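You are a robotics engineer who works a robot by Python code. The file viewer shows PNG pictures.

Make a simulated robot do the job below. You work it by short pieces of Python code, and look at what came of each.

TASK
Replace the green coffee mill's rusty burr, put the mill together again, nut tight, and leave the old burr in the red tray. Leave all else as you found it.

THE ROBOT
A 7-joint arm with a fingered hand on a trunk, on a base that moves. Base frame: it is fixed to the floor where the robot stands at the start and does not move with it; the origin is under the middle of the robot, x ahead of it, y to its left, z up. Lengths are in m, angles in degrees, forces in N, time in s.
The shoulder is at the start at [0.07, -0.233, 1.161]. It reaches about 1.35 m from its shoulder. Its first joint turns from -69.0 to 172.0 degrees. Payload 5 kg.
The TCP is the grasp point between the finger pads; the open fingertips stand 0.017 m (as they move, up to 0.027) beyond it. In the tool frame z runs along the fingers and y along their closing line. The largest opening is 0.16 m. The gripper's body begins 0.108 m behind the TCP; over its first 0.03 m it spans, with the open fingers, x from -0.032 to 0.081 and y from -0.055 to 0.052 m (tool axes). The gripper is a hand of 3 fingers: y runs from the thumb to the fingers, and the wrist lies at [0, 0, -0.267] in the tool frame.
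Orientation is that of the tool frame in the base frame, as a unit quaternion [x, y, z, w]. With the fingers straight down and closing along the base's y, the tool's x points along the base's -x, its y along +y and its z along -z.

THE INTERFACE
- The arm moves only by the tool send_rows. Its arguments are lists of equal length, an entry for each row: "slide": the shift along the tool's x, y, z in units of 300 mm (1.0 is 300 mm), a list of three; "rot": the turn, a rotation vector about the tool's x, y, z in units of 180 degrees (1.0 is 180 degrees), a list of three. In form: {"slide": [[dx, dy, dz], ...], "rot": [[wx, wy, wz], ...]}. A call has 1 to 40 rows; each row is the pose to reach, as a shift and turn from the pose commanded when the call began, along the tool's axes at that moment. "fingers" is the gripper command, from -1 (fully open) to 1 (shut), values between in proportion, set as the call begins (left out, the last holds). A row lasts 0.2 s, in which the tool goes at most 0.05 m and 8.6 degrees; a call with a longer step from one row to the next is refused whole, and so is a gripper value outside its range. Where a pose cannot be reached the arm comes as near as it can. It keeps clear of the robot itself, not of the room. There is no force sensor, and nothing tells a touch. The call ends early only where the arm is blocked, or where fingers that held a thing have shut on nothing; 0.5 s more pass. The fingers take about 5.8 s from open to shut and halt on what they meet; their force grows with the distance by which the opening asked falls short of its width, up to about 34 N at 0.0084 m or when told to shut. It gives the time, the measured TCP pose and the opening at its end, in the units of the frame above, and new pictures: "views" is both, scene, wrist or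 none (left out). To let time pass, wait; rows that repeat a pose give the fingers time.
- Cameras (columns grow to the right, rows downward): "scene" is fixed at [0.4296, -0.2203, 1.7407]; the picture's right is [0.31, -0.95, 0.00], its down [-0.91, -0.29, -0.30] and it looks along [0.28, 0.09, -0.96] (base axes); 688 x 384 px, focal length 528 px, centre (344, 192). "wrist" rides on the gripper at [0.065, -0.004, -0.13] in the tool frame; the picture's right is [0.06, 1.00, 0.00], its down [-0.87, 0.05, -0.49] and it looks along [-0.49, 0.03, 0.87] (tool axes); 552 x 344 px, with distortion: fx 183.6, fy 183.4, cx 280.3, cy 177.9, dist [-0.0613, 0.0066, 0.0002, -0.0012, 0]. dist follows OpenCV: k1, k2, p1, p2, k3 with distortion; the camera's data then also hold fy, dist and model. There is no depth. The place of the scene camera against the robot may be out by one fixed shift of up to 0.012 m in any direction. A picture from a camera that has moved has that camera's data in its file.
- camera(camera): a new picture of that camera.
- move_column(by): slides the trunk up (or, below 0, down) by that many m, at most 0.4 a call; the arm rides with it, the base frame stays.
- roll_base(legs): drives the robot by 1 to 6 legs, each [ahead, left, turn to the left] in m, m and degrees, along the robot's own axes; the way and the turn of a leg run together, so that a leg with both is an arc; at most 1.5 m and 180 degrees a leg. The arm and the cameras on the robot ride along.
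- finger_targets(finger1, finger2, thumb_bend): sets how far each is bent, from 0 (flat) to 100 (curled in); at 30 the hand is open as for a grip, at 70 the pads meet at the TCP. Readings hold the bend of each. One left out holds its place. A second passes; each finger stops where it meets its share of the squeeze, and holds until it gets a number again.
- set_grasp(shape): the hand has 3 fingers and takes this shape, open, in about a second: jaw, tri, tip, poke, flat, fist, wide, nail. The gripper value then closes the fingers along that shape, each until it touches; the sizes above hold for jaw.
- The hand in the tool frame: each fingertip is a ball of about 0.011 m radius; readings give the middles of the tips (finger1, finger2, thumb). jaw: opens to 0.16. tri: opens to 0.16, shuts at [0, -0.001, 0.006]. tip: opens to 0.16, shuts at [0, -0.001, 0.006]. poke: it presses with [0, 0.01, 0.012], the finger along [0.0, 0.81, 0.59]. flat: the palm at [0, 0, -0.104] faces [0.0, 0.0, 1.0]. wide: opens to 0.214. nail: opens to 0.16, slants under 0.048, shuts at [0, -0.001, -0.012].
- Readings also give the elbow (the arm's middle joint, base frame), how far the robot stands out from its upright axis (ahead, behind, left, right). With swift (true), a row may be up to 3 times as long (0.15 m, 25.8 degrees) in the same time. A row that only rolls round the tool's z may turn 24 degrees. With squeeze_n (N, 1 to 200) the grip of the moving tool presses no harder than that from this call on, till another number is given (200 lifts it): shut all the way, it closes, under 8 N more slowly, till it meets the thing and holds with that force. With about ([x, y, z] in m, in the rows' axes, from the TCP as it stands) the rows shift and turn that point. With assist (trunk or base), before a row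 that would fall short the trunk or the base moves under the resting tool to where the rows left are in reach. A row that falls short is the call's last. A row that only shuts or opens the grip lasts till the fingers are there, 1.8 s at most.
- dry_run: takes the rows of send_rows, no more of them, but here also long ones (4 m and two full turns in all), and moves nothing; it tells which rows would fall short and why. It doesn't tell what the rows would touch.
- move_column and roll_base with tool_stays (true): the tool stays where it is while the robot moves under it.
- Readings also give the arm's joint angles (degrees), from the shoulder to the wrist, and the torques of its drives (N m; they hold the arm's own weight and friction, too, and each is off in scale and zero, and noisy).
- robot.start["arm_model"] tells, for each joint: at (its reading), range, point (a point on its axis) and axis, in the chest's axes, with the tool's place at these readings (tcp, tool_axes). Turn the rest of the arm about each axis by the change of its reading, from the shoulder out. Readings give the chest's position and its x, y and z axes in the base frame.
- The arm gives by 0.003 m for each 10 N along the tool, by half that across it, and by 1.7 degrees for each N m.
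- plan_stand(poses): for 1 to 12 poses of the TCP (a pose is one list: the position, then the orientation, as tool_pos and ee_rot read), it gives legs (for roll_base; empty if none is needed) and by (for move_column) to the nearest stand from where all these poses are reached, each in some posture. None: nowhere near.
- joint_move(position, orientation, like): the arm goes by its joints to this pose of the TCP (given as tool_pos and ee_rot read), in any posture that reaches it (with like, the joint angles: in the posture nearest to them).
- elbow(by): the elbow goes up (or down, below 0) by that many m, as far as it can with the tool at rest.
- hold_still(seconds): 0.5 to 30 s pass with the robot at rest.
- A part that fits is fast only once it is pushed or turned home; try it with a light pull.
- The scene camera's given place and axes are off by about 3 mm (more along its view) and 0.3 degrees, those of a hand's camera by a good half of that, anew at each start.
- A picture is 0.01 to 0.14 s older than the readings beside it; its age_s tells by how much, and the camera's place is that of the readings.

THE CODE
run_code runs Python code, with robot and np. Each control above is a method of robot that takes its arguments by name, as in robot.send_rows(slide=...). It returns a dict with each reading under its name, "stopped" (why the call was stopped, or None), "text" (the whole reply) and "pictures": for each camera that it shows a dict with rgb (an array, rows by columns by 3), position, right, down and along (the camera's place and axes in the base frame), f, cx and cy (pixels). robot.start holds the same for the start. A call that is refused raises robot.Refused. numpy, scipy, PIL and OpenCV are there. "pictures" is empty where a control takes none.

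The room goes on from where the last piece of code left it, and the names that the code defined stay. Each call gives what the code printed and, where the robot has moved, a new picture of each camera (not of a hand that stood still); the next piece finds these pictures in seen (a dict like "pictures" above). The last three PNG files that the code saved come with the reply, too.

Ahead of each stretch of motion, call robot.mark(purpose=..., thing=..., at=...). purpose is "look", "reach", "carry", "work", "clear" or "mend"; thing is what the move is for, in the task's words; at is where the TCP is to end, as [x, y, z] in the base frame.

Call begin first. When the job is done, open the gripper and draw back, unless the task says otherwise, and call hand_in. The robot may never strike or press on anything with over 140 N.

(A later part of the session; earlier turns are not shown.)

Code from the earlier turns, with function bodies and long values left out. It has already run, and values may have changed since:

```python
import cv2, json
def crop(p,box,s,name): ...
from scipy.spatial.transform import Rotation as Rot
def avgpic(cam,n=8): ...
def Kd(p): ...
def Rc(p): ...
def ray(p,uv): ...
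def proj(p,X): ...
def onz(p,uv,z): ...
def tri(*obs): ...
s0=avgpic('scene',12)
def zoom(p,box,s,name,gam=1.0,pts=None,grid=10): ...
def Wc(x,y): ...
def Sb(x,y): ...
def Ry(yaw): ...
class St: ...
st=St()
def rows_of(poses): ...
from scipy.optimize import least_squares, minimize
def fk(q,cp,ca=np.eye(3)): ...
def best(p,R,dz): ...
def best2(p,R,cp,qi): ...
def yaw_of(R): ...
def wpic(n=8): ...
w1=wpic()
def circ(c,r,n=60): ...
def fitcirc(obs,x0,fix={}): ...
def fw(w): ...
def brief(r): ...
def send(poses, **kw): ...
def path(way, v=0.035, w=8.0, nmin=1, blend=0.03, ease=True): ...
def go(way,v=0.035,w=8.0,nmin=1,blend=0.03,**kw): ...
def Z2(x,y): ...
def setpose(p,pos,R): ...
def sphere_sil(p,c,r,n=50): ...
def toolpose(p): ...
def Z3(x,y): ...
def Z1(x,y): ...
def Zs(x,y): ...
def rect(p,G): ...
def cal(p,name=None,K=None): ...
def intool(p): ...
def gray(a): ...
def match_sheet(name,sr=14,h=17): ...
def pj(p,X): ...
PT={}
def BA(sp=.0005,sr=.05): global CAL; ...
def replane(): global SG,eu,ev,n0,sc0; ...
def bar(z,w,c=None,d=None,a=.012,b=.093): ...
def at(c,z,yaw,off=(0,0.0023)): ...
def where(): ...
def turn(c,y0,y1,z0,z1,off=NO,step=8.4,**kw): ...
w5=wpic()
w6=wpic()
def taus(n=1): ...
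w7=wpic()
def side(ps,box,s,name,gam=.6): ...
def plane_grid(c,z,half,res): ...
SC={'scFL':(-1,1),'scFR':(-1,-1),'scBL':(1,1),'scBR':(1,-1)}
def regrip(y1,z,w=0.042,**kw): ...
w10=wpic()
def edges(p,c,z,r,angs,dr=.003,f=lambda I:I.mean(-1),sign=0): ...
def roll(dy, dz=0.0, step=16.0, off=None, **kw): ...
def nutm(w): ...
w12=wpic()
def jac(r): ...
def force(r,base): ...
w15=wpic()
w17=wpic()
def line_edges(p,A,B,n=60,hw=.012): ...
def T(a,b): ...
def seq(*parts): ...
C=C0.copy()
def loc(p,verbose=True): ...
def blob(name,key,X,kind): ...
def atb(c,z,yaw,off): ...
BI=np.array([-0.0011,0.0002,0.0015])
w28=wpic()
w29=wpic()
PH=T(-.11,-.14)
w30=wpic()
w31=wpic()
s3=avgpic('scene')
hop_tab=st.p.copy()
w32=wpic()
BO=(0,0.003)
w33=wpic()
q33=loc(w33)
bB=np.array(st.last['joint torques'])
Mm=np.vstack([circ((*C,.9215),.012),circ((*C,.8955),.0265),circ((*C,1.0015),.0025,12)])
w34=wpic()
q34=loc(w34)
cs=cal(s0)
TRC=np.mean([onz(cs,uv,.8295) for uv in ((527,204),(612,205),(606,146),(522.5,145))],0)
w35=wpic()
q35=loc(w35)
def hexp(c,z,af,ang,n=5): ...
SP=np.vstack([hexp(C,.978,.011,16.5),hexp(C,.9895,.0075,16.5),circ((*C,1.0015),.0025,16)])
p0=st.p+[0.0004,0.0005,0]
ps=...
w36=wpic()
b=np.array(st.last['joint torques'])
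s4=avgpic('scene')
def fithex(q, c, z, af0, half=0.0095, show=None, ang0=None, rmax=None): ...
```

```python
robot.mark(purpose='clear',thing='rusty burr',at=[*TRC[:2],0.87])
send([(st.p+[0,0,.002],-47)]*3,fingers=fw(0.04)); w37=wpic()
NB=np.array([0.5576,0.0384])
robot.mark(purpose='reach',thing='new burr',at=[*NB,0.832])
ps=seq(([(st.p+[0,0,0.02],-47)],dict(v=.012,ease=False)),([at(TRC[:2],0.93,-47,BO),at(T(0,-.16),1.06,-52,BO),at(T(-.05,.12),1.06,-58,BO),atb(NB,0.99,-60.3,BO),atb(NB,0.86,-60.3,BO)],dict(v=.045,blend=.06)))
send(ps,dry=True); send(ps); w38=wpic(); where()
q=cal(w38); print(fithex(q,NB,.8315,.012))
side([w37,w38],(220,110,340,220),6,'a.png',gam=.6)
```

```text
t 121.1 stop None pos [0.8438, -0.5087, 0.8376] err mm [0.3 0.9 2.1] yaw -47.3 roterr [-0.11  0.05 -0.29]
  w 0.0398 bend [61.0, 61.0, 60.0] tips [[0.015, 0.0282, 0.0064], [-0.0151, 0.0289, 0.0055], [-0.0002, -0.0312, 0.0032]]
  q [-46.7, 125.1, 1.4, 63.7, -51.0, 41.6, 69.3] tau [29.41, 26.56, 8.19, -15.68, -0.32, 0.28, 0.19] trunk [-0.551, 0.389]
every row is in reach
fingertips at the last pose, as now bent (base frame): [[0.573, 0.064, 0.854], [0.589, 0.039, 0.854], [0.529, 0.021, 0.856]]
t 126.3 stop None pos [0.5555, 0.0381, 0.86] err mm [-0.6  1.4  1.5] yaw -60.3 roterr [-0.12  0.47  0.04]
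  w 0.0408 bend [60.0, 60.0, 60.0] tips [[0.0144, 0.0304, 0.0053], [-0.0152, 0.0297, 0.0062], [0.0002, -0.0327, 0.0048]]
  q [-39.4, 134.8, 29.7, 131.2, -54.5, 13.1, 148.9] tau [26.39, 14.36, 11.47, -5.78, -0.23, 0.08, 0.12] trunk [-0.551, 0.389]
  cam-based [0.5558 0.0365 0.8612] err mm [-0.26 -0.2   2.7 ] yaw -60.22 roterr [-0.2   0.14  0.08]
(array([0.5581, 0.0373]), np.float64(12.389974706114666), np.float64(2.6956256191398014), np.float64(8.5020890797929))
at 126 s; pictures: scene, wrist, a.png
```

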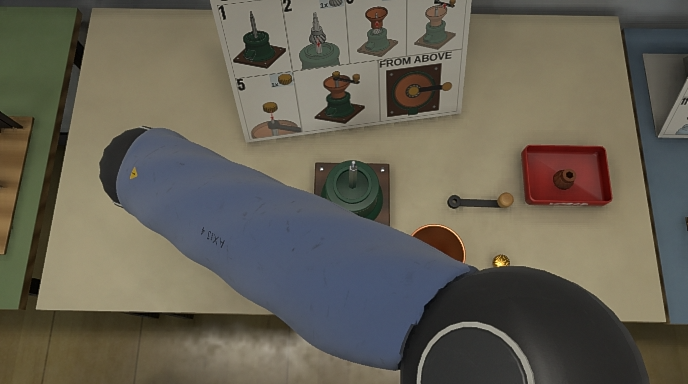

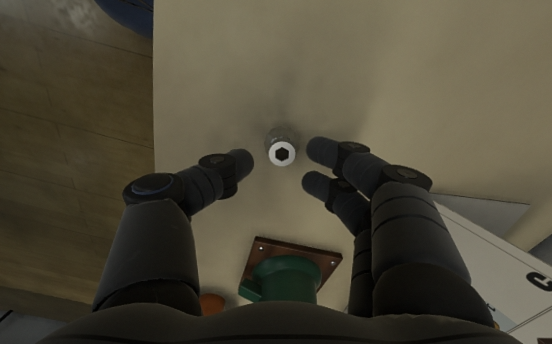

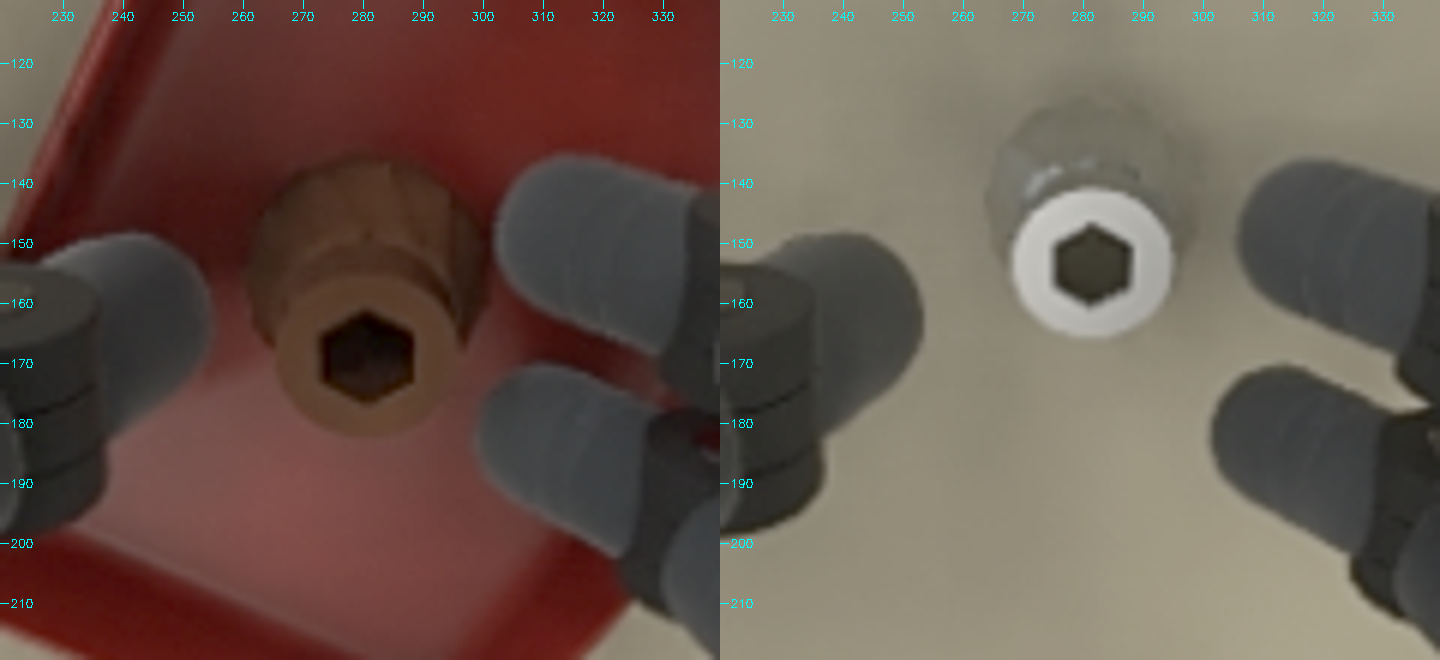

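```python
h=fithex(intool(w38),(0,.003),.029,.012); print(h)
d=st.R@np.r_[h[0]-np.array([-0.0003,0.003]),0]
go([(np.r_[(st.p+d)[:2],0.8303],-60.3)],v=.015,fingers=fw(0.034)); w39=wpic(); print(fithex(intool(w39),(0,.003),.001,.012))
send([(st.p,st.yaw)]*2,fingers=1,squeeze_n=20); w40=wpic(); print(fithex(intool(w40),(0,.003),.001,.012)); where()
side([w39,w40],(240,120,330,200),8,'a.png',gam=.6)
```

```text
(array([-0.0002,  0.0025]), np.float64(12.272337034080179), np.float64(57.30749992037798), np.float64(8.60469430432921))
t 127.2 stop None pos [0.5556, 0.037, 0.8321] err mm [0.  0.4 1.8] yaw -60.3 roterr [-0.12  0.47  0.04]
  w 0.0325 bend [62.0, 62.0, 62.0] tips [[0.0153, 0.026, 0.0066], [-0.0146, 0.026, 0.0057], [0.0002, -0.0254, 0.0041]]
  q [-42.4, 135.0, 29.1, 131.0, -53.0, 10.0, 149.0] tau [28.02, 13.6, 11.46, -3.59, -0.27, 0.11, 0.12] trunk [-0.551, 0.389]
(array([-0.0006,  0.0034]), np.float64(12.67653512297736), np.float64(57.153434631829484), np.float64(8.436776222937635))
t 128.9 stop None pos [0.5567, 0.0379, 0.8331] err mm [1.1 1.3 2.8] yaw -60.2 roterr [0.06 0.1  0.14]
  w 0.0147 bend [67.0, 66.0, 67.0] tips [[0.0148, 0.018, 0.0059], [-0.0147, 0.0192, 0.0062], [-0.0005, -0.0161, 0.0033]]
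  q [-42.2, 134.9, 29.1, 131.1, -53.0, 9.9, 149.0] tau [26.31, 13.62, 10.16, -2.19, -0.57, 0.68, 0.1] trunk [-0.551, 0.389]
(array([-0.0014,  0.0055]), np.float64(12.753032157190573), np.float64(55.177518357076515), np.float64(6.879804790837873))
  cam-based [0.5553 0.037  0.8336] err mm [-0.22  0.42  3.27] yaw -60.29 roterr [-0.06 -0.02  0.01]
at 129 s; pictures: scene, wrist, a.png
```

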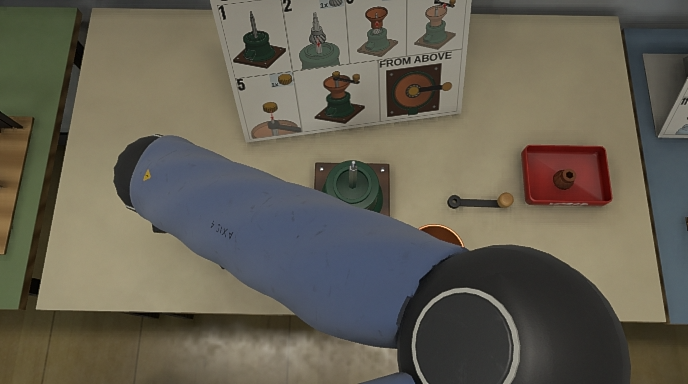

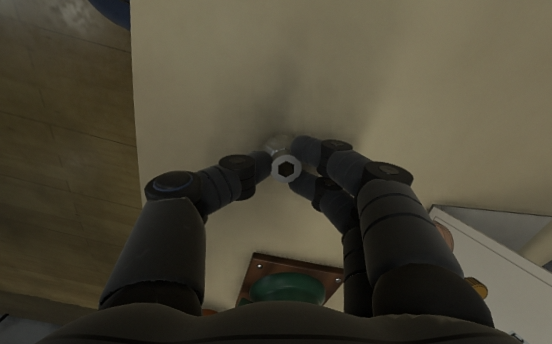

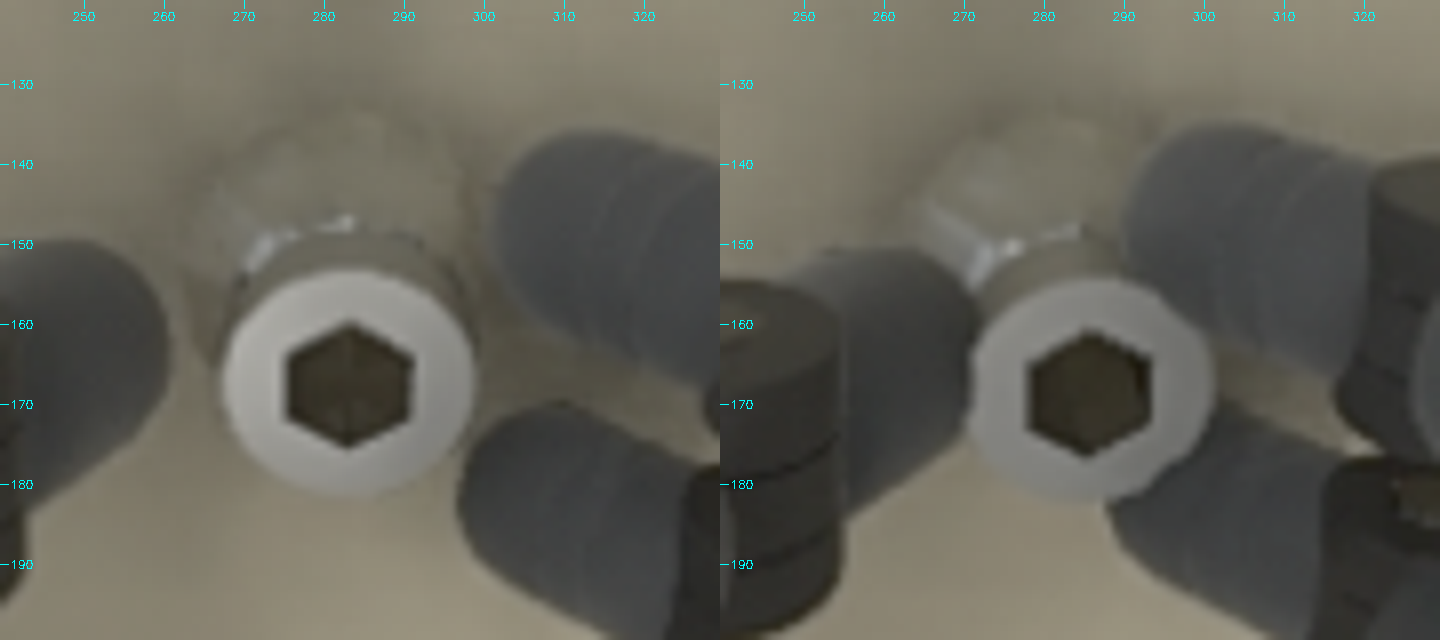

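```python
robot.mark(purpose='carry',thing='new burr (onto the spindle)',at=[*C,0.922])
BO2=(-0.001,0.004)
ps=seq(([(st.p+[0,0,0.015],-60.3)],dict(v=.008,ease=False)),([atb(NB,1.06,-55,BO),atb(C,1.06,-48.5,BO2),atb(C,1.041,-48.5,BO2)],dict(v=.035,blend=.07)))
print(np.array([np.r_[np.linalg.norm(p[:2]-C),p[2]] for p,y in ps]).T)
USE=list(SC)
send(ps); w41=wpic(16); q41=loc(w41); bN=np.array(st.last['joint torques']); print(fithex(intool(w41),(0,.004),.001,.012))
side([w36,w41],(250,120,315,195),11,'a.png',gam=.6)
```

```text
[[0.2246 0.2246 0.2246 0.2245 0.2244 0.2243 0.2237 0.2151 0.1905 0.1578
  0.124  0.0903 0.0566 0.0231 0.0033 0.0033]
 [0.8378 0.8453 0.8622 0.8959 0.9297 0.9634 0.9971 1.0294 1.0515 1.0583
  1.0585 1.0585 1.0584 1.0569 1.0511 1.0395]]
t 132.5 stop None pos [0.6845, -0.1455, 1.0406] err mm [-1.5  1.   1.1] yaw -48.6 roterr [ 0.14  0.31 -0.07]
  w 0.0139 bend [67.0, 66.0, 67.0] tips [[0.0142, 0.0173, 0.0061], [-0.0142, 0.0183, 0.0061], [0.0005, -0.0172, 0.0044]]
  q [-19.3, 130.4, 16.6, 109.0, -68.9, 32.8, 103.6] tau [24.36, 24.8, 14.22, -11.86, -0.25, 0.16, 0.1] trunk [-0.551, 0.389]
  loc n 11 ['scFL', 'scFR', 'scBL'] P [ 0.6843 -0.1469  1.0412] vs cmd mm [-1.75 -0.43  1.73] rot [0.12 0.28 0.01] rms 0.43
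(array([-0.0009,  0.0052]), np.float64(13.141762986795273), np.float64(54.32453153576524), np.float64(5.566245307093683))
at 133 s; pictures: scene, wrist, a.png
```

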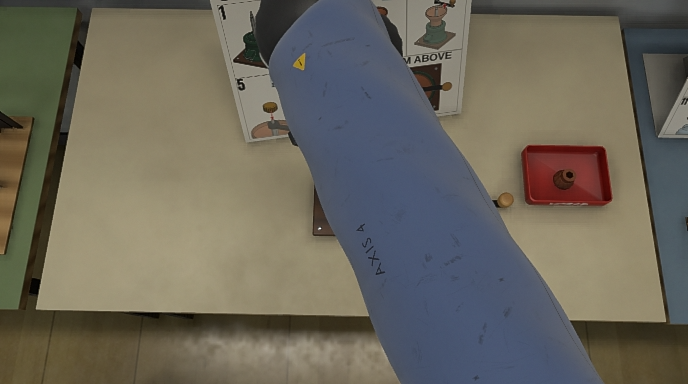

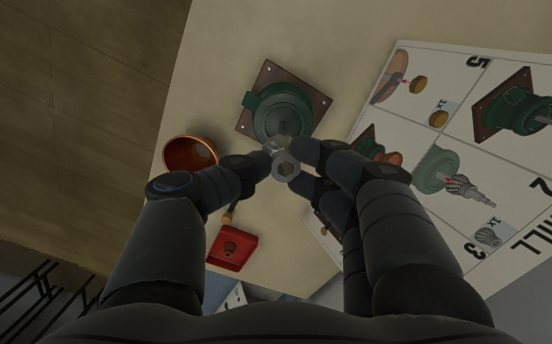

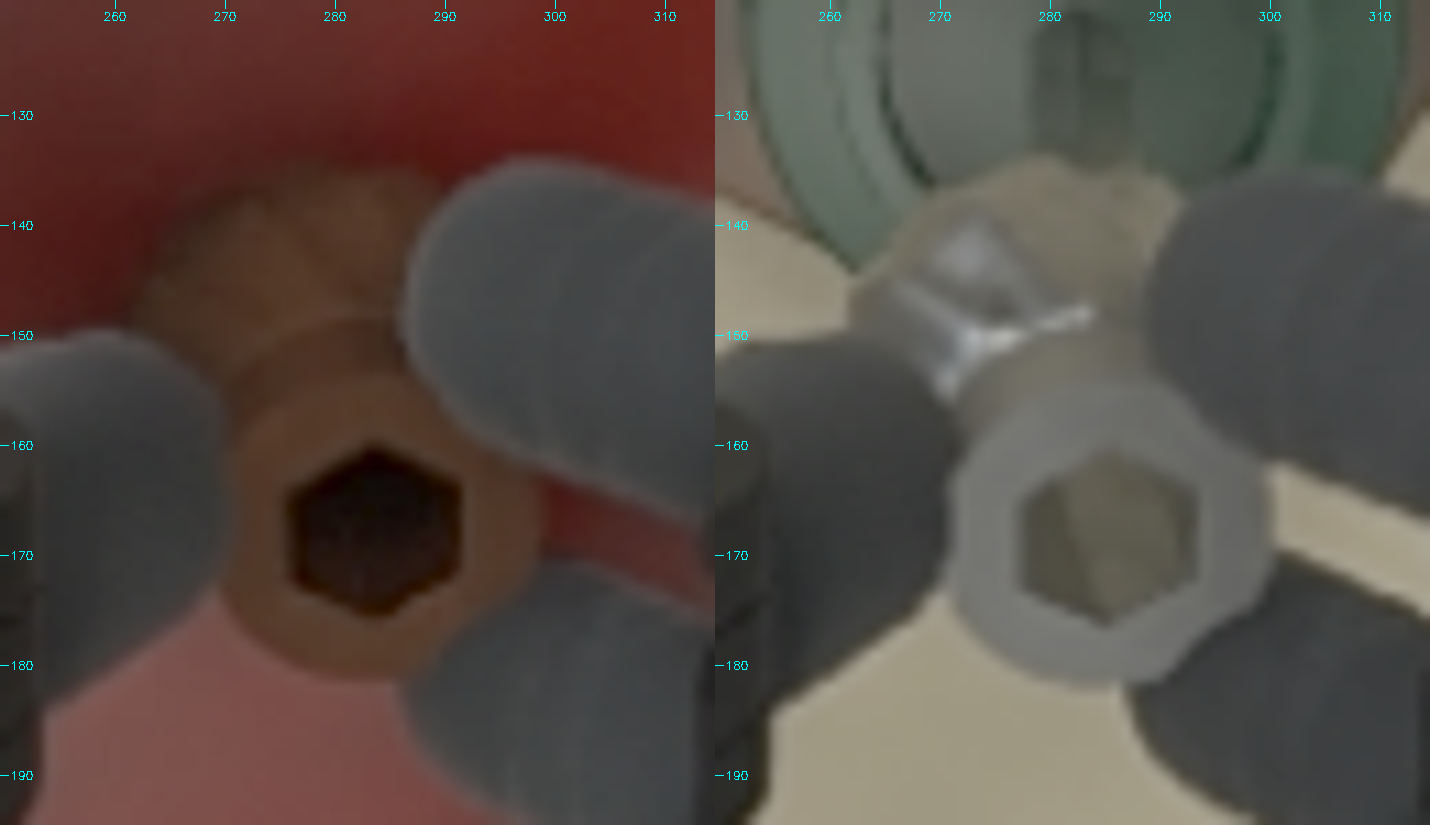

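```python
def outline(w,c,z,r,angs,f,sign,dr=.003):
    q=intool(w); e=edges(q,c,z,r,angs,dr=dr,f=f,sign=sign); X=np.array([onz(q,uv,z)[:2] for uv in e]); return e,X
def cfit(X,r=None):
    f=lambda x:np.hypot(*(X*1000-x[:2]).T)-(x[2] if r is None else r*1000)
    s=least_squares(f,np.r_[0,3,19.] if r is None else np.r_[0,3.],loss='soft_l1',f_scale=.3); return s.x,np.median(np.abs(s.fun))
rg=lambda I:I[...,0]-.8*I[...,1]
for w,q in ((w33,q33),(w34,q34),(w35,q35)):
    ax=q['R'].T@(np.r_[C,q['P'][2]-.028]-q['P'])
    e,X=outline(w,(0,.003),.028,.019,np.linspace(-75,22,40),rg,-1); print(ax*1000,cfit(X),cfit(X,.0187))
e,X=outline(w41,(0,.002),.028,.019,np.linspace(-58,28,40),rg,-1); print(cfit(X),cfit(X,.0187))
q=intool(w41)
e2_,X2=outline(w41,(-.001,.005),.001,.012,np.r_[np.linspace(185,245,15),np.linspace(70,95,6)],lambda I:I[...,0],1,.002); print(cfit(X2),cfit(X2,.012))
e3,X3=outline(w39,(-.0006,.0034),.001,.012,np.linspace(0,360,40),lambda I:I[...,2],-1,.002); print(cfit(X3))
# inner edge of the bore
ed=[]
for v in range(164,175):
    row=w41['rgbf'][v,279:289].mean(1); g=np.diff(row); i=g.argmax(); ww=np.clip(g[max(i-1,0):i+2],0,None); ed.append((279.5+(np.arange(max(i-1,0),i+2)[:len(ww)]*ww).sum()/ww.sum(),v))
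ed=np.array(ed); pf=np.polyfit(ed[:,1],ed[:,0],1); print(pf)
nrm=np.cross(ray(q,(np.polyval(pf,164),164))[1],ray(q,(np.polyval(pf,175),175))[1]); print('dy/dz',-nrm[2]/nrm[1],np.degrees(np.arctan(-nrm[2]/nrm[1])))
zoom(w41,(250,120,315,195),14,'a.png',gam=.6,pts=np.vstack([e,e2_,ed]))
```

```text
[ 0.0855  3.2311 27.9906] (array([-1.0574,  4.3777, 19.8168]), np.float64(0.3481440040864161)) (array([0.0935, 3.819 ]), np.float64(0.4113055847463656))
[-0.2598  2.2325 28.0043] (array([ 0.0726,  1.9917, 18.4132]), np.float64(0.24805569400276717)) (array([-0.2279,  2.1353]), np.float64(0.2194951334743216))
[-0.3901  3.0044 28.0171] (array([ 0.9603,  2.4203, 18.0168]), np.float64(0.17477244097013944)) (array([0.2707, 2.7811]), np.float64(0.17725480879094313))
(array([ 0.3379,  1.8217, 18.4043]), np.float64(0.23673749918899922)) (array([0.0177, 1.9023]), np.float64(0.21831193624329082))
(array([-1.3105,  4.9814, 12.3522]), np.float64(0.11168280528186436)) (array([-1.8215,  5.1841]), np.float64(0.16391059368397265))
(array([-0.4995,  3.3194, 12.2906]), np.float64(0.06063946763079464))
[  0.3257 227.5763]
dy/dz -0.13393792540129912 -7.628676167344297
at 133 s; pictures: a.png
```

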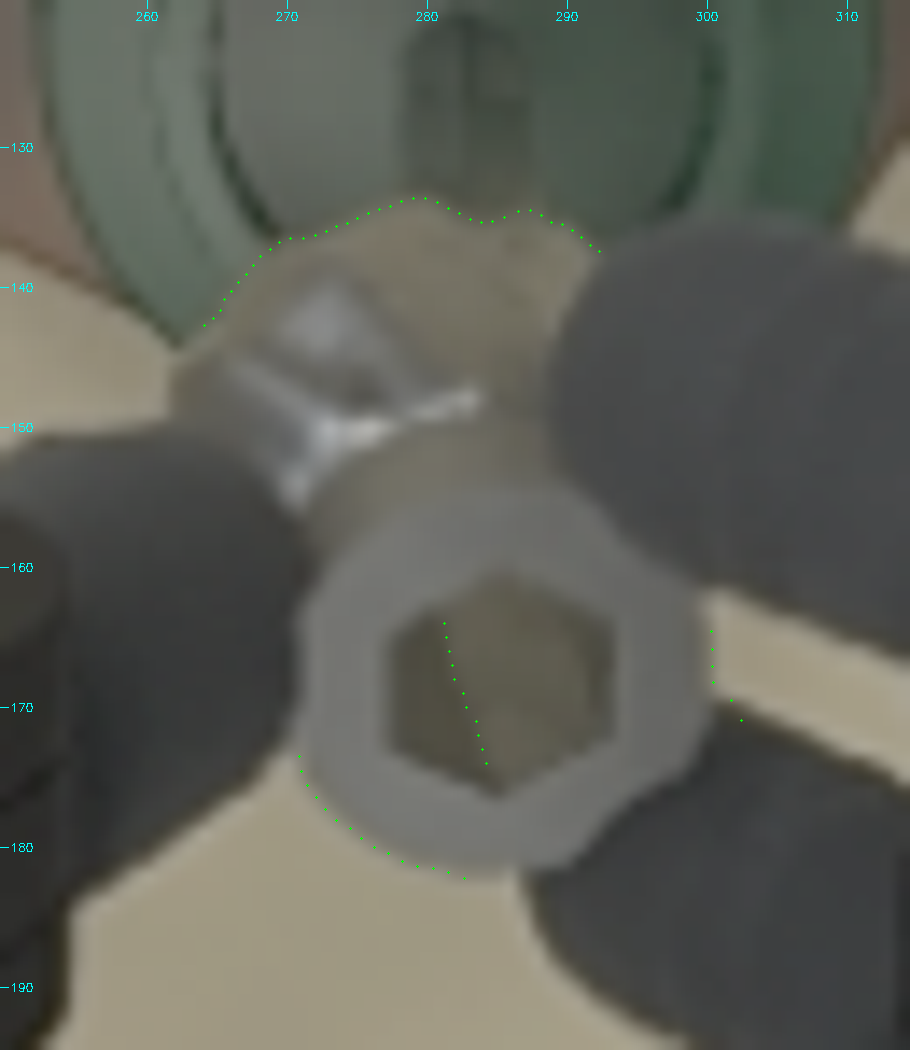

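```python
def align(a,yaw):
    # world tilt that brings tool-frame axis a straight down
    v=Ry(yaw)@(np.array(a)/np.linalg.norm(a)); ax=np.cross(v,[0,0,-1.]); s=np.linalg.norm(ax)
    return Rot.from_rotvec(ax/s*np.arcsin(s)).as_matrix() if s>1e-9 else np.eye(3)
def held(pt,c,z,yaw,Tl,bi=None):
    return (np.r_[c,z]-Tl@Ry(yaw)@np.array(pt)-(BI if bi is None else bi),yaw,Tl)
BI=np.array([-0.0013,0.0,0.0016])
aB=[0.025,-0.122,1]; pB=[0.0,0.0013,0.033]; yB=-48.8; TB=align(aB,yB)
hv=np.array([np.cos(np.radians(-5.4)),np.sin(np.radians(-5.4)),0]); v=TB@Ry(yB)@hv; print('hex',np.degrees(np.arctan2(v[1],v[0]))%60)
half=lambda Tl,f:Rot.from_rotvec(Rot.from_matrix(Tl).as_rotvec()*f).as_matrix()
ps=[held(pB,C,z,yB,half(TB,f)) for z,f in ((1.0075,.3),(1.0065,.7),(1.005,1),(1.001,1),(.996,1),(.991,1),(.986,1),(.9825,1),(.981,1))]
send(ps); w42=wpic(16); q42=loc(w42); bN=np.array(st.last['joint torques'])
print('bottom',(q42['P']+q42['R']@pB-np.r_[C,0])*1000,'top',(q42['P']+q42['R']@[-.0009,.0051,.001]-np.r_[C,0])*1000)
zoom(w42,(250,120,315,195),14,'a.png',gam=.6,pts=proj(q42,circ((*C,1.001),.0025,12)))
```

```text
hex 16.477244910796145
t 134.6 stop None pos [0.686, -0.1478, 1.0133] err mm [ 0.6 -0.5  1.3] yaw -48.8 roterr [ 0.11 -0.01  0.04]
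  w 0.0138 bend [67.0, 66.0, 67.0] tips [[0.0142, 0.0173, 0.0061], [-0.0142, 0.0183, 0.0061], [0.0005, -0.0172, 0.0044]]
  q [-16.0, 124.0, 15.4, 113.8, -65.3, 24.6, 106.7] tau [21.7, 27.3, 15.38, -10.65, 0.07, 0.03, 0.16] trunk [-0.551, 0.389]
  loc n 12 ['scFL', 'scFR', 'scBL'] P [ 0.6837 -0.1473  1.0133] vs cmd mm [-1.65 -0.08  1.32] rot [ 0.11 -0.09 -0.09] rms 0.53
bottom [ -0.2986  -0.0241 980.734 ] top [  -0.36     -0.2286 1012.9707]
at 135 s; pictures: scene, wrist, a.png
```

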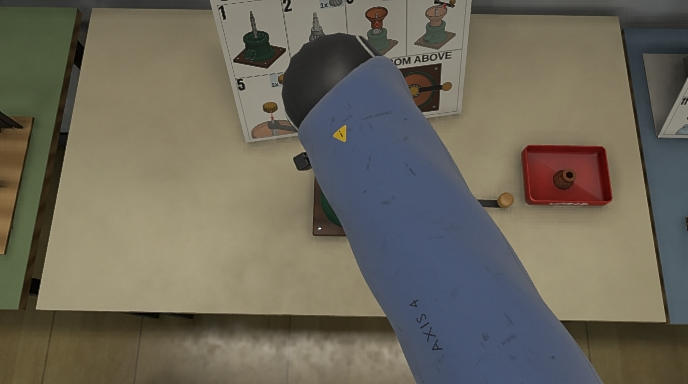

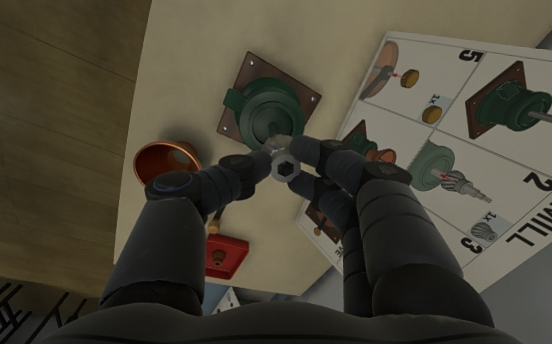

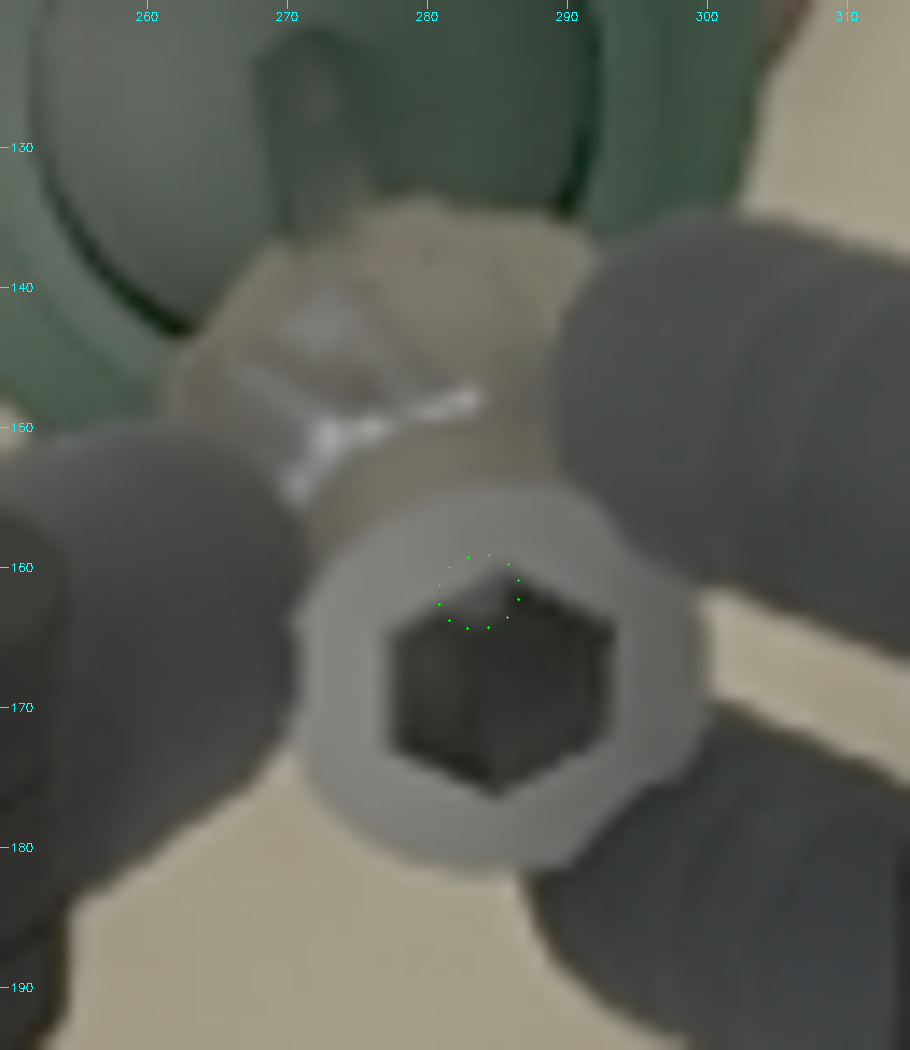

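```python
BI=np.array([-0.0014,0.0,0.0015])
send([held(pB,C,z,yB,TB) for z in (.979,.977,.975,.973,.971)]); force(st.last,bN); w43=wpic(); q43=loc(w43)
print('bottom',(q43['P']+q43['R']@pB-np.r_[C,0])*1000)
zoom(w43,(250,120,315,195),12,'a.png',gam=.6,pts=proj(q43,circ((*C,1.001),.0025,12)))
```

```text
t 135.9 stop None pos [0.6851, -0.1471, 1.0031] err mm [-0.4  0.2  1. ] yaw -48.8 roterr [0.31 0.16 0.06]
  w 0.0138 bend [67.0, 66.0, 67.0] tips [[0.0142, 0.0173, 0.0061], [-0.0142, 0.0183, 0.0061], [0.0005, -0.0172, 0.0044]]
  q [-16.6, 123.6, 15.3, 114.1, -64.8, 23.9, 106.8] tau [22.69, 26.67, 14.46, -10.73, -0.3, -0.44, 0.16] trunk [-0.551, 0.389]
  force on thing [ 0.9 -1.8 -0.1]
  loc n 12 ['scFL', 'scFR', 'scBL'] P [ 0.6842 -0.1473  1.0038] vs cmd mm [-1.28  0.01  1.75] rot [ 0.15  0.05 -0.02] rms 0.51
bottom [  0.0913   0.0905 971.2523]
at 136 s; pictures: scene, wrist, a.png
```

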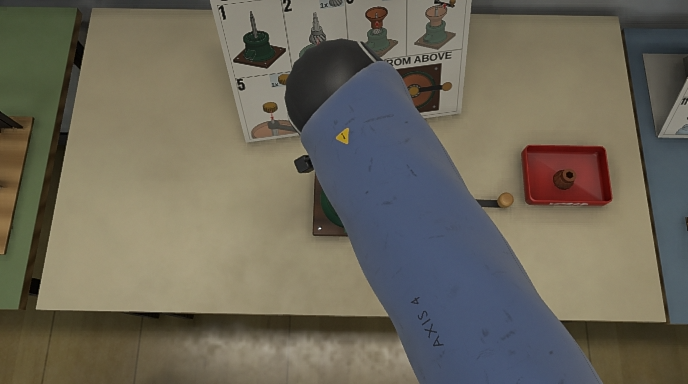

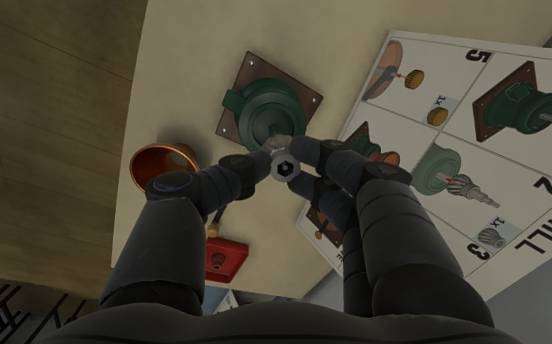

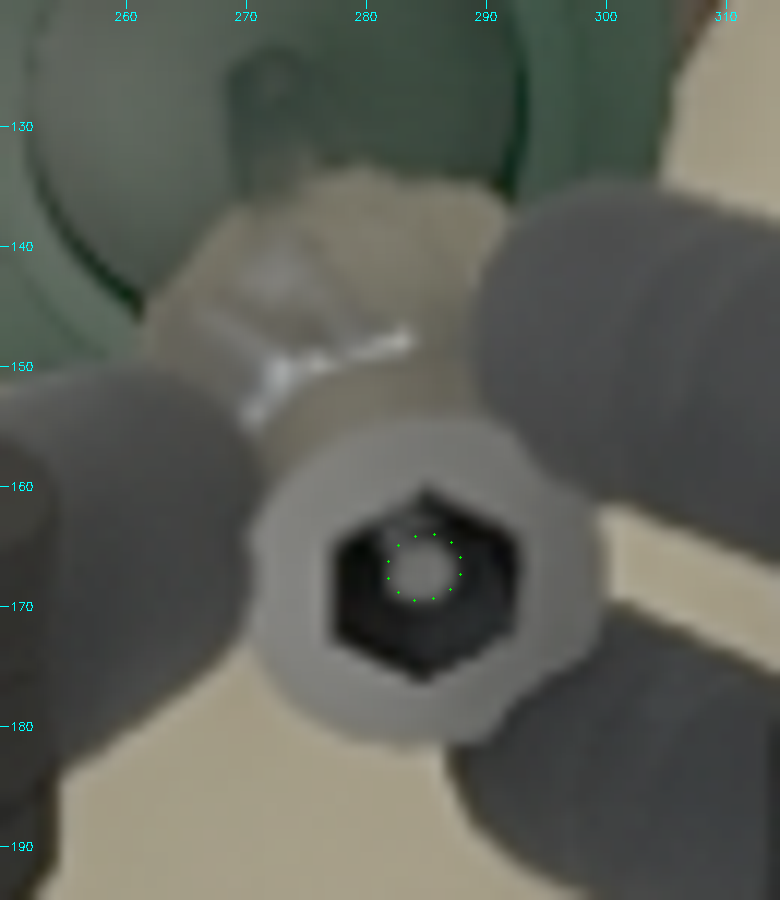

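```python
BI=np.array([-0.0013,-0.0001,0.0016])
send([held(pB,C,z,yB,TB) for z in (.966,.958,.949,.939,.929,.919,.910,.902,.897,.894)]); force(st.last,bN); w44=wpic(); q44=loc(w44); b=np.array(st.last['joint torques'])
zb=(q44['P']+q44['R']@pB)[2]; print('bottom',zb)
if zb<.8965:
    robot.mark(purpose='work',thing='new burr (press home)',at=[*C,0.922])
    send([held(pB,C,z,yB,TB) for z in (.891,.888,.886,.8855)]); force(st.last,b)
w45=wpic(); q45=loc(w45); print('bottom',(q45['P']+q45['R']@pB-np.r_[C,0])*1000)
zoom(w45,(235,115,335,265),7,'a.png',gam=.6,pts=proj(q45,Mm))
```

```text
t 138.2 stop None pos [0.6862, -0.1475, 0.927] err mm [ 0.8 -0.3  2. ] yaw -48.8 roterr [0.31 0.16 0.06]
  w 0.0137 bend [67.0, 67.0, 67.0] tips [[0.0155, 0.0161, 0.0063], [-0.0142, 0.0183, 0.0061], [0.0005, -0.0172, 0.0044]]
  q [-22.4, 121.3, 14.4, 115.6, -60.4, 17.5, 108.0] tau [23.2, 26.26, 14.91, -7.87, 0.08, -0.33, 0.11] trunk [-0.551, 0.389]
  force on thing [ 0.9 -0.4 -0.9]
  loc n 9 ['scFL', 'scFR', 'scBL'] P [ 0.6843 -0.1469  0.927 ] vs cmd mm [-1.05  0.26  1.97] rot [ 0.17  0.05 -0.07] rms 0.64
bottom 0.894370242417492
t 139.1 stop None pos [0.6863, -0.1452, 0.9212] err mm [0.9 2.  4.7] yaw -48.8 roterr [0.37 0.   0.06]
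  w 0.0138 bend [67.0, 67.0, 67.0] tips [[0.0155, 0.0161, 0.0063], [-0.0142, 0.0183, 0.0061], [0.0005, -0.0172, 0.0044]]
  q [-22.9, 121.1, 14.3, 115.6, -60.0, 17.0, 108.0] tau [19.85, 24.78, 12.43, -5.93, 0.0, 0.33, 0.09] trunk [-0.551, 0.389]
  force on thing [-1.6  1.4 -5.6]
  loc n 8 ['scFL', 'scFR', 'scBL'] P [ 0.6845 -0.1468  0.9216] vs cmd mm [-0.9   0.39  5.13] rot [ 0.21 -0.06 -0.09] rms 0.92
bottom [  0.4339   0.6004 889.0482]
at 139 s; pictures: scene, wrist, a.png
```

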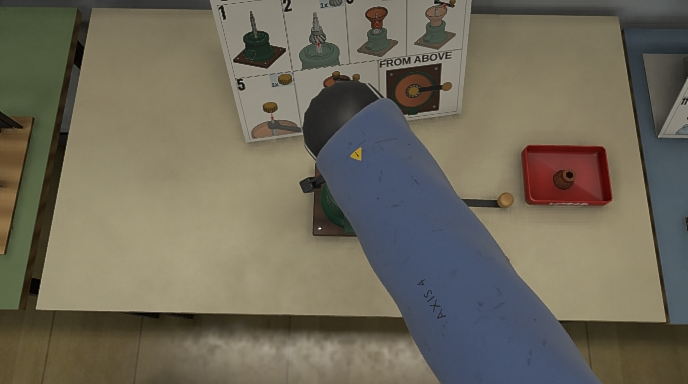

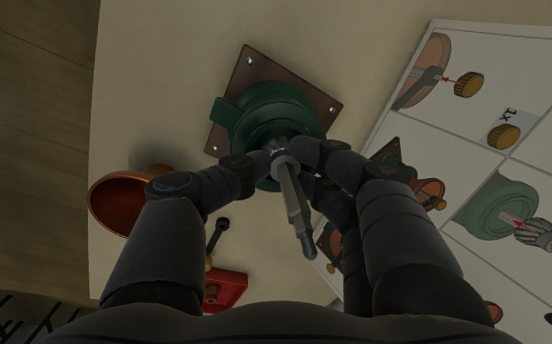

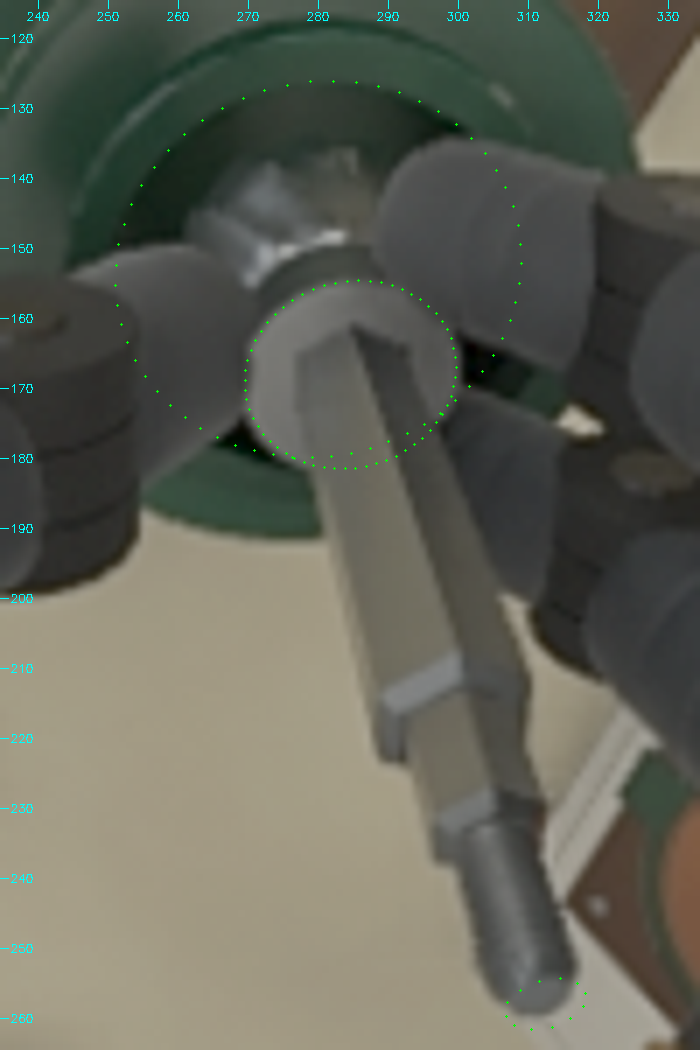

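```python
robot.mark(purpose='clear',thing='new burr',at=[*C,1.05])
send([held(pB,C,.889,yB,TB)]*3,fingers=fw(0.04)); w46=wpic(); q46=loc(w46)
zoom(w46,(235,115,335,215),8,'a.png',gam=.6,pts=proj(q46,Mm))
robot.mark(purpose='reach',thing='hopper',at=[*PH,0.8765])
# hopper's place in the tool frame when it was released
def rimfit(w,z=.003,c=(0,0)):
    e,X=outline(w,c,z,.047,np.r_[np.linspace(-60,55,25),np.linspace(125,240,25)],lambda I:I[...,1],1,.004)
    s=least_squares(lambda x:np.hypot(*(X*1000-x[:2]).T)-x[2],[0,0,47.],loss='soft_l1',f_scale=.3); return s.x
for w in (w28,w29,w30,w31,w32): print(rimfit(w))
d=(rimfit(w32)-rimfit(w28))[:2]/1000; print(d)
tgt=hop_tab+Ry(-47)@np.r_[d,0]+[0,0,.0005]
ps=seq(([(np.r_[st.p[:2],1.02],yB)],dict(v=.027,ease=False)),([(np.r_[st.p[:2],1.06],yB),(np.r_[tgt[:2],1.05],-47),(np.r_[tgt[:2],.915],-47)],dict(v=.032,blend=.05)),([(tgt,-47)],dict(v=.017)))
n=len(ps); ps=[(p,y,half(TB,float(np.clip(1-(i-3)/6,0,1)))) for i,(p,y) in enumerate(ps)]
print(np.array([np.r_[np.linalg.norm(p[0][:2]-C),p[0][2]] for p in ps]).T)
send(ps,fingers=fw(0.116)); w47=wpic(); print(rimfit(w47)); where()
```

```text
t 140.2 stop None pos [0.6863, -0.1453, 0.9216] err mm [0.9 1.9 1.6] yaw -48.8 roterr [ 0.11 -0.01  0.04]
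  w 0.0393 bend [61.0, 60.0, 60.0] tips [[0.015, 0.0299, 0.0065], [-0.0151, 0.0301, 0.0076], [-0.0009, -0.0312, 0.0039]]
  q [-22.8, 121.2, 14.3, 115.7, -60.1, 17.0, 108.1] tau [22.77, 25.94, 14.44, -7.44, 0.03, 0.03, 0.13] trunk [-0.551, 0.389]
  loc n 9 ['scFL', 'scFR', 'scBL'] P [ 0.6845 -0.147   0.9222] vs cmd mm [-0.88  0.2   2.21] rot [ 0.09 -0.03 -0.07] rms 0.88
[-0.4666  1.1877 47.6724]
[-0.3773 -0.5966 47.6451]
[-0.4659 -0.5835 47.7239]
[-0.2985 -0.7641 47.9296]
[-1.0531 -0.5612 48.0078]
[-0.0006 -0.0017]
[[0.0042 0.0042 0.0042 0.0042 0.0042 0.0207 0.0511 0.0815 0.112  0.1423
  0.1682 0.1786 0.1792 0.1792 0.1792 0.1792 0.1792 0.1792 0.1792 0.1792]
 [0.945  0.97   0.995  1.02   1.0353 1.0558 1.0572 1.0556 1.0538 1.051
  1.0361 1.008  0.9775 0.947  0.9257 0.915  0.9079 0.8938 0.8796 0.8747]]
t 144.4 stop None pos [0.6227, -0.3102, 0.8751] err mm [0.1 0.8 0.4] yaw -46.9 roterr [-0.22  0.35  0.12]
  w 0.1126 bend [41.0, 41.0, 42.0] tips [[0.0147, 0.0674, 0.0071], [-0.0154, 0.068, 0.0062], [0.0003, -0.0696, 0.005]]
  q [-7.3, 117.0, -9.1, 112.8, -64.2, 17.9, 90.3] tau [17.16, 33.0, 13.97, -6.24, -0.26, 0.11, 0.15] trunk [-0.551, 0.389]
[-0.9041  0.5571 47.9099]
  cam-based [ 0.6223 -0.3107  0.8769] err mm [-0.34  0.3   2.22] yaw -46.83 roterr [-0.3   0.15  0.17]
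at 144 s; pictures: scene, wrist, a.png
```

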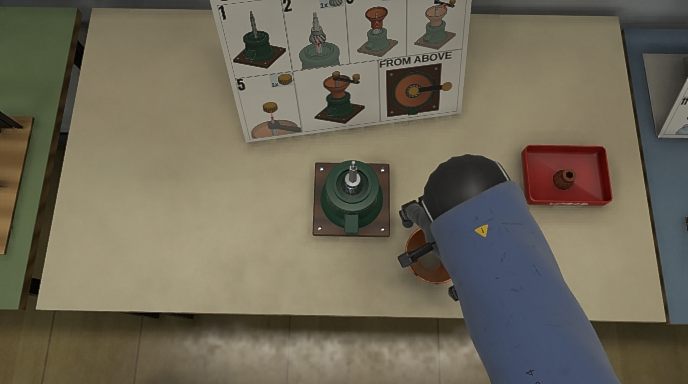

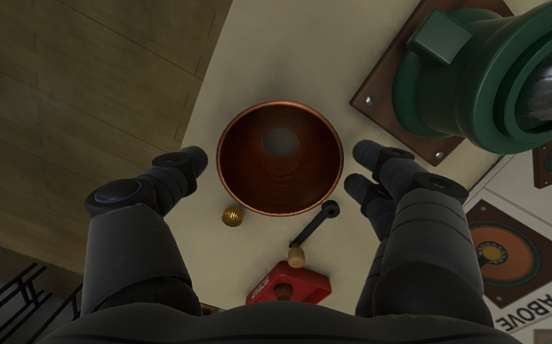

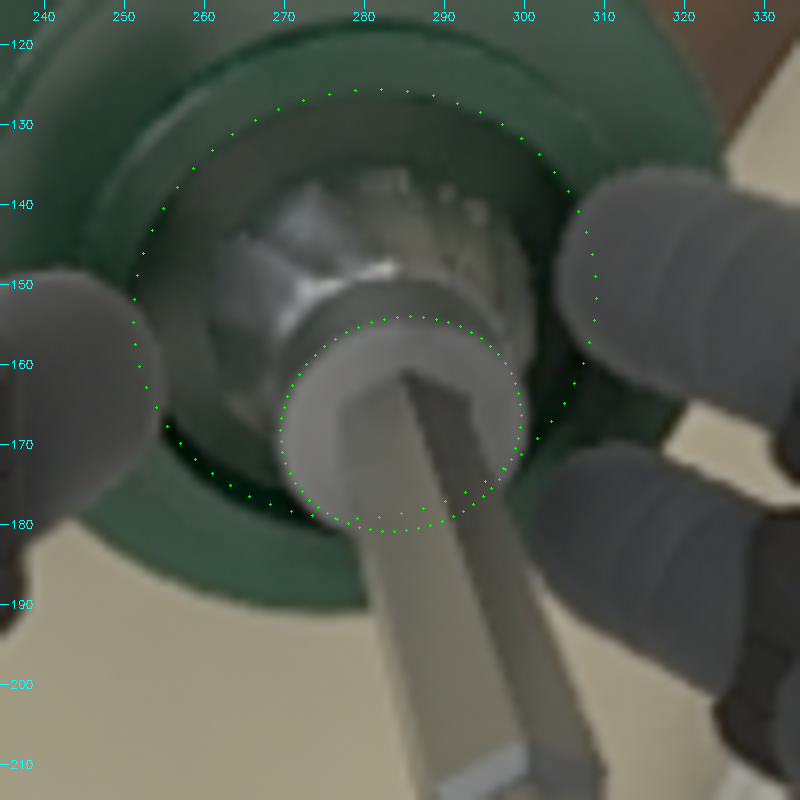

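```python
s5=avgpic('scene'); side([s3,s5],(330,155,375,205),15,'b.png')
send([(st.p,st.yaw)]*2,fingers=1,squeeze_n=20); w48=wpic(); print(rimfit(w48))
def throat(w):
    e,X=outline(w,(0,0),.05,.017,np.linspace(-70,70,30),lambda I:I[...,2]-.3*I[...,0],-1,.006); return cfit(X)[0]
for w in (w31,w32,w47,w48): print(rimfit(w),throat(w))
side([w47,w48],(205,90,355,225),4.8,'a.png',gam=.5)
```

```text
t 146.3 stop None pos [0.6225, -0.3102, 0.8753] err mm [-0.1  0.8  0.6] yaw -46.9 roterr [-0.22  0.35  0.12]
  w 0.0891 bend [48.0, 48.0, 47.0] tips [[0.0149, 0.0537, 0.0055], [-0.0148, 0.0538, 0.006], [-0.0002, -0.0578, 0.0044]]
  q [-7.2, 117.0, -9.1, 112.8, -64.3, 17.9, 90.3] tau [16.64, 32.89, 15.1, -7.2, -0.21, 0.1, 0.12] trunk [-0.551, 0.389]
[-1.2527 -0.2858 47.9456]
[-0.2985 -0.7641 47.9296] [-1.3484 -0.4318 20.4054]
[-1.0531 -0.5612 48.0078] [-1.9133 -0.1802 20.6382]
[-0.9041  0.5571 47.9099] [-2.4964  0.9715 21.0705]
[-1.2527 -0.2858 47.9456] [-2.8618  0.2724 20.9458]
at 146 s; pictures: scene, wrist, b.png, a.png
```

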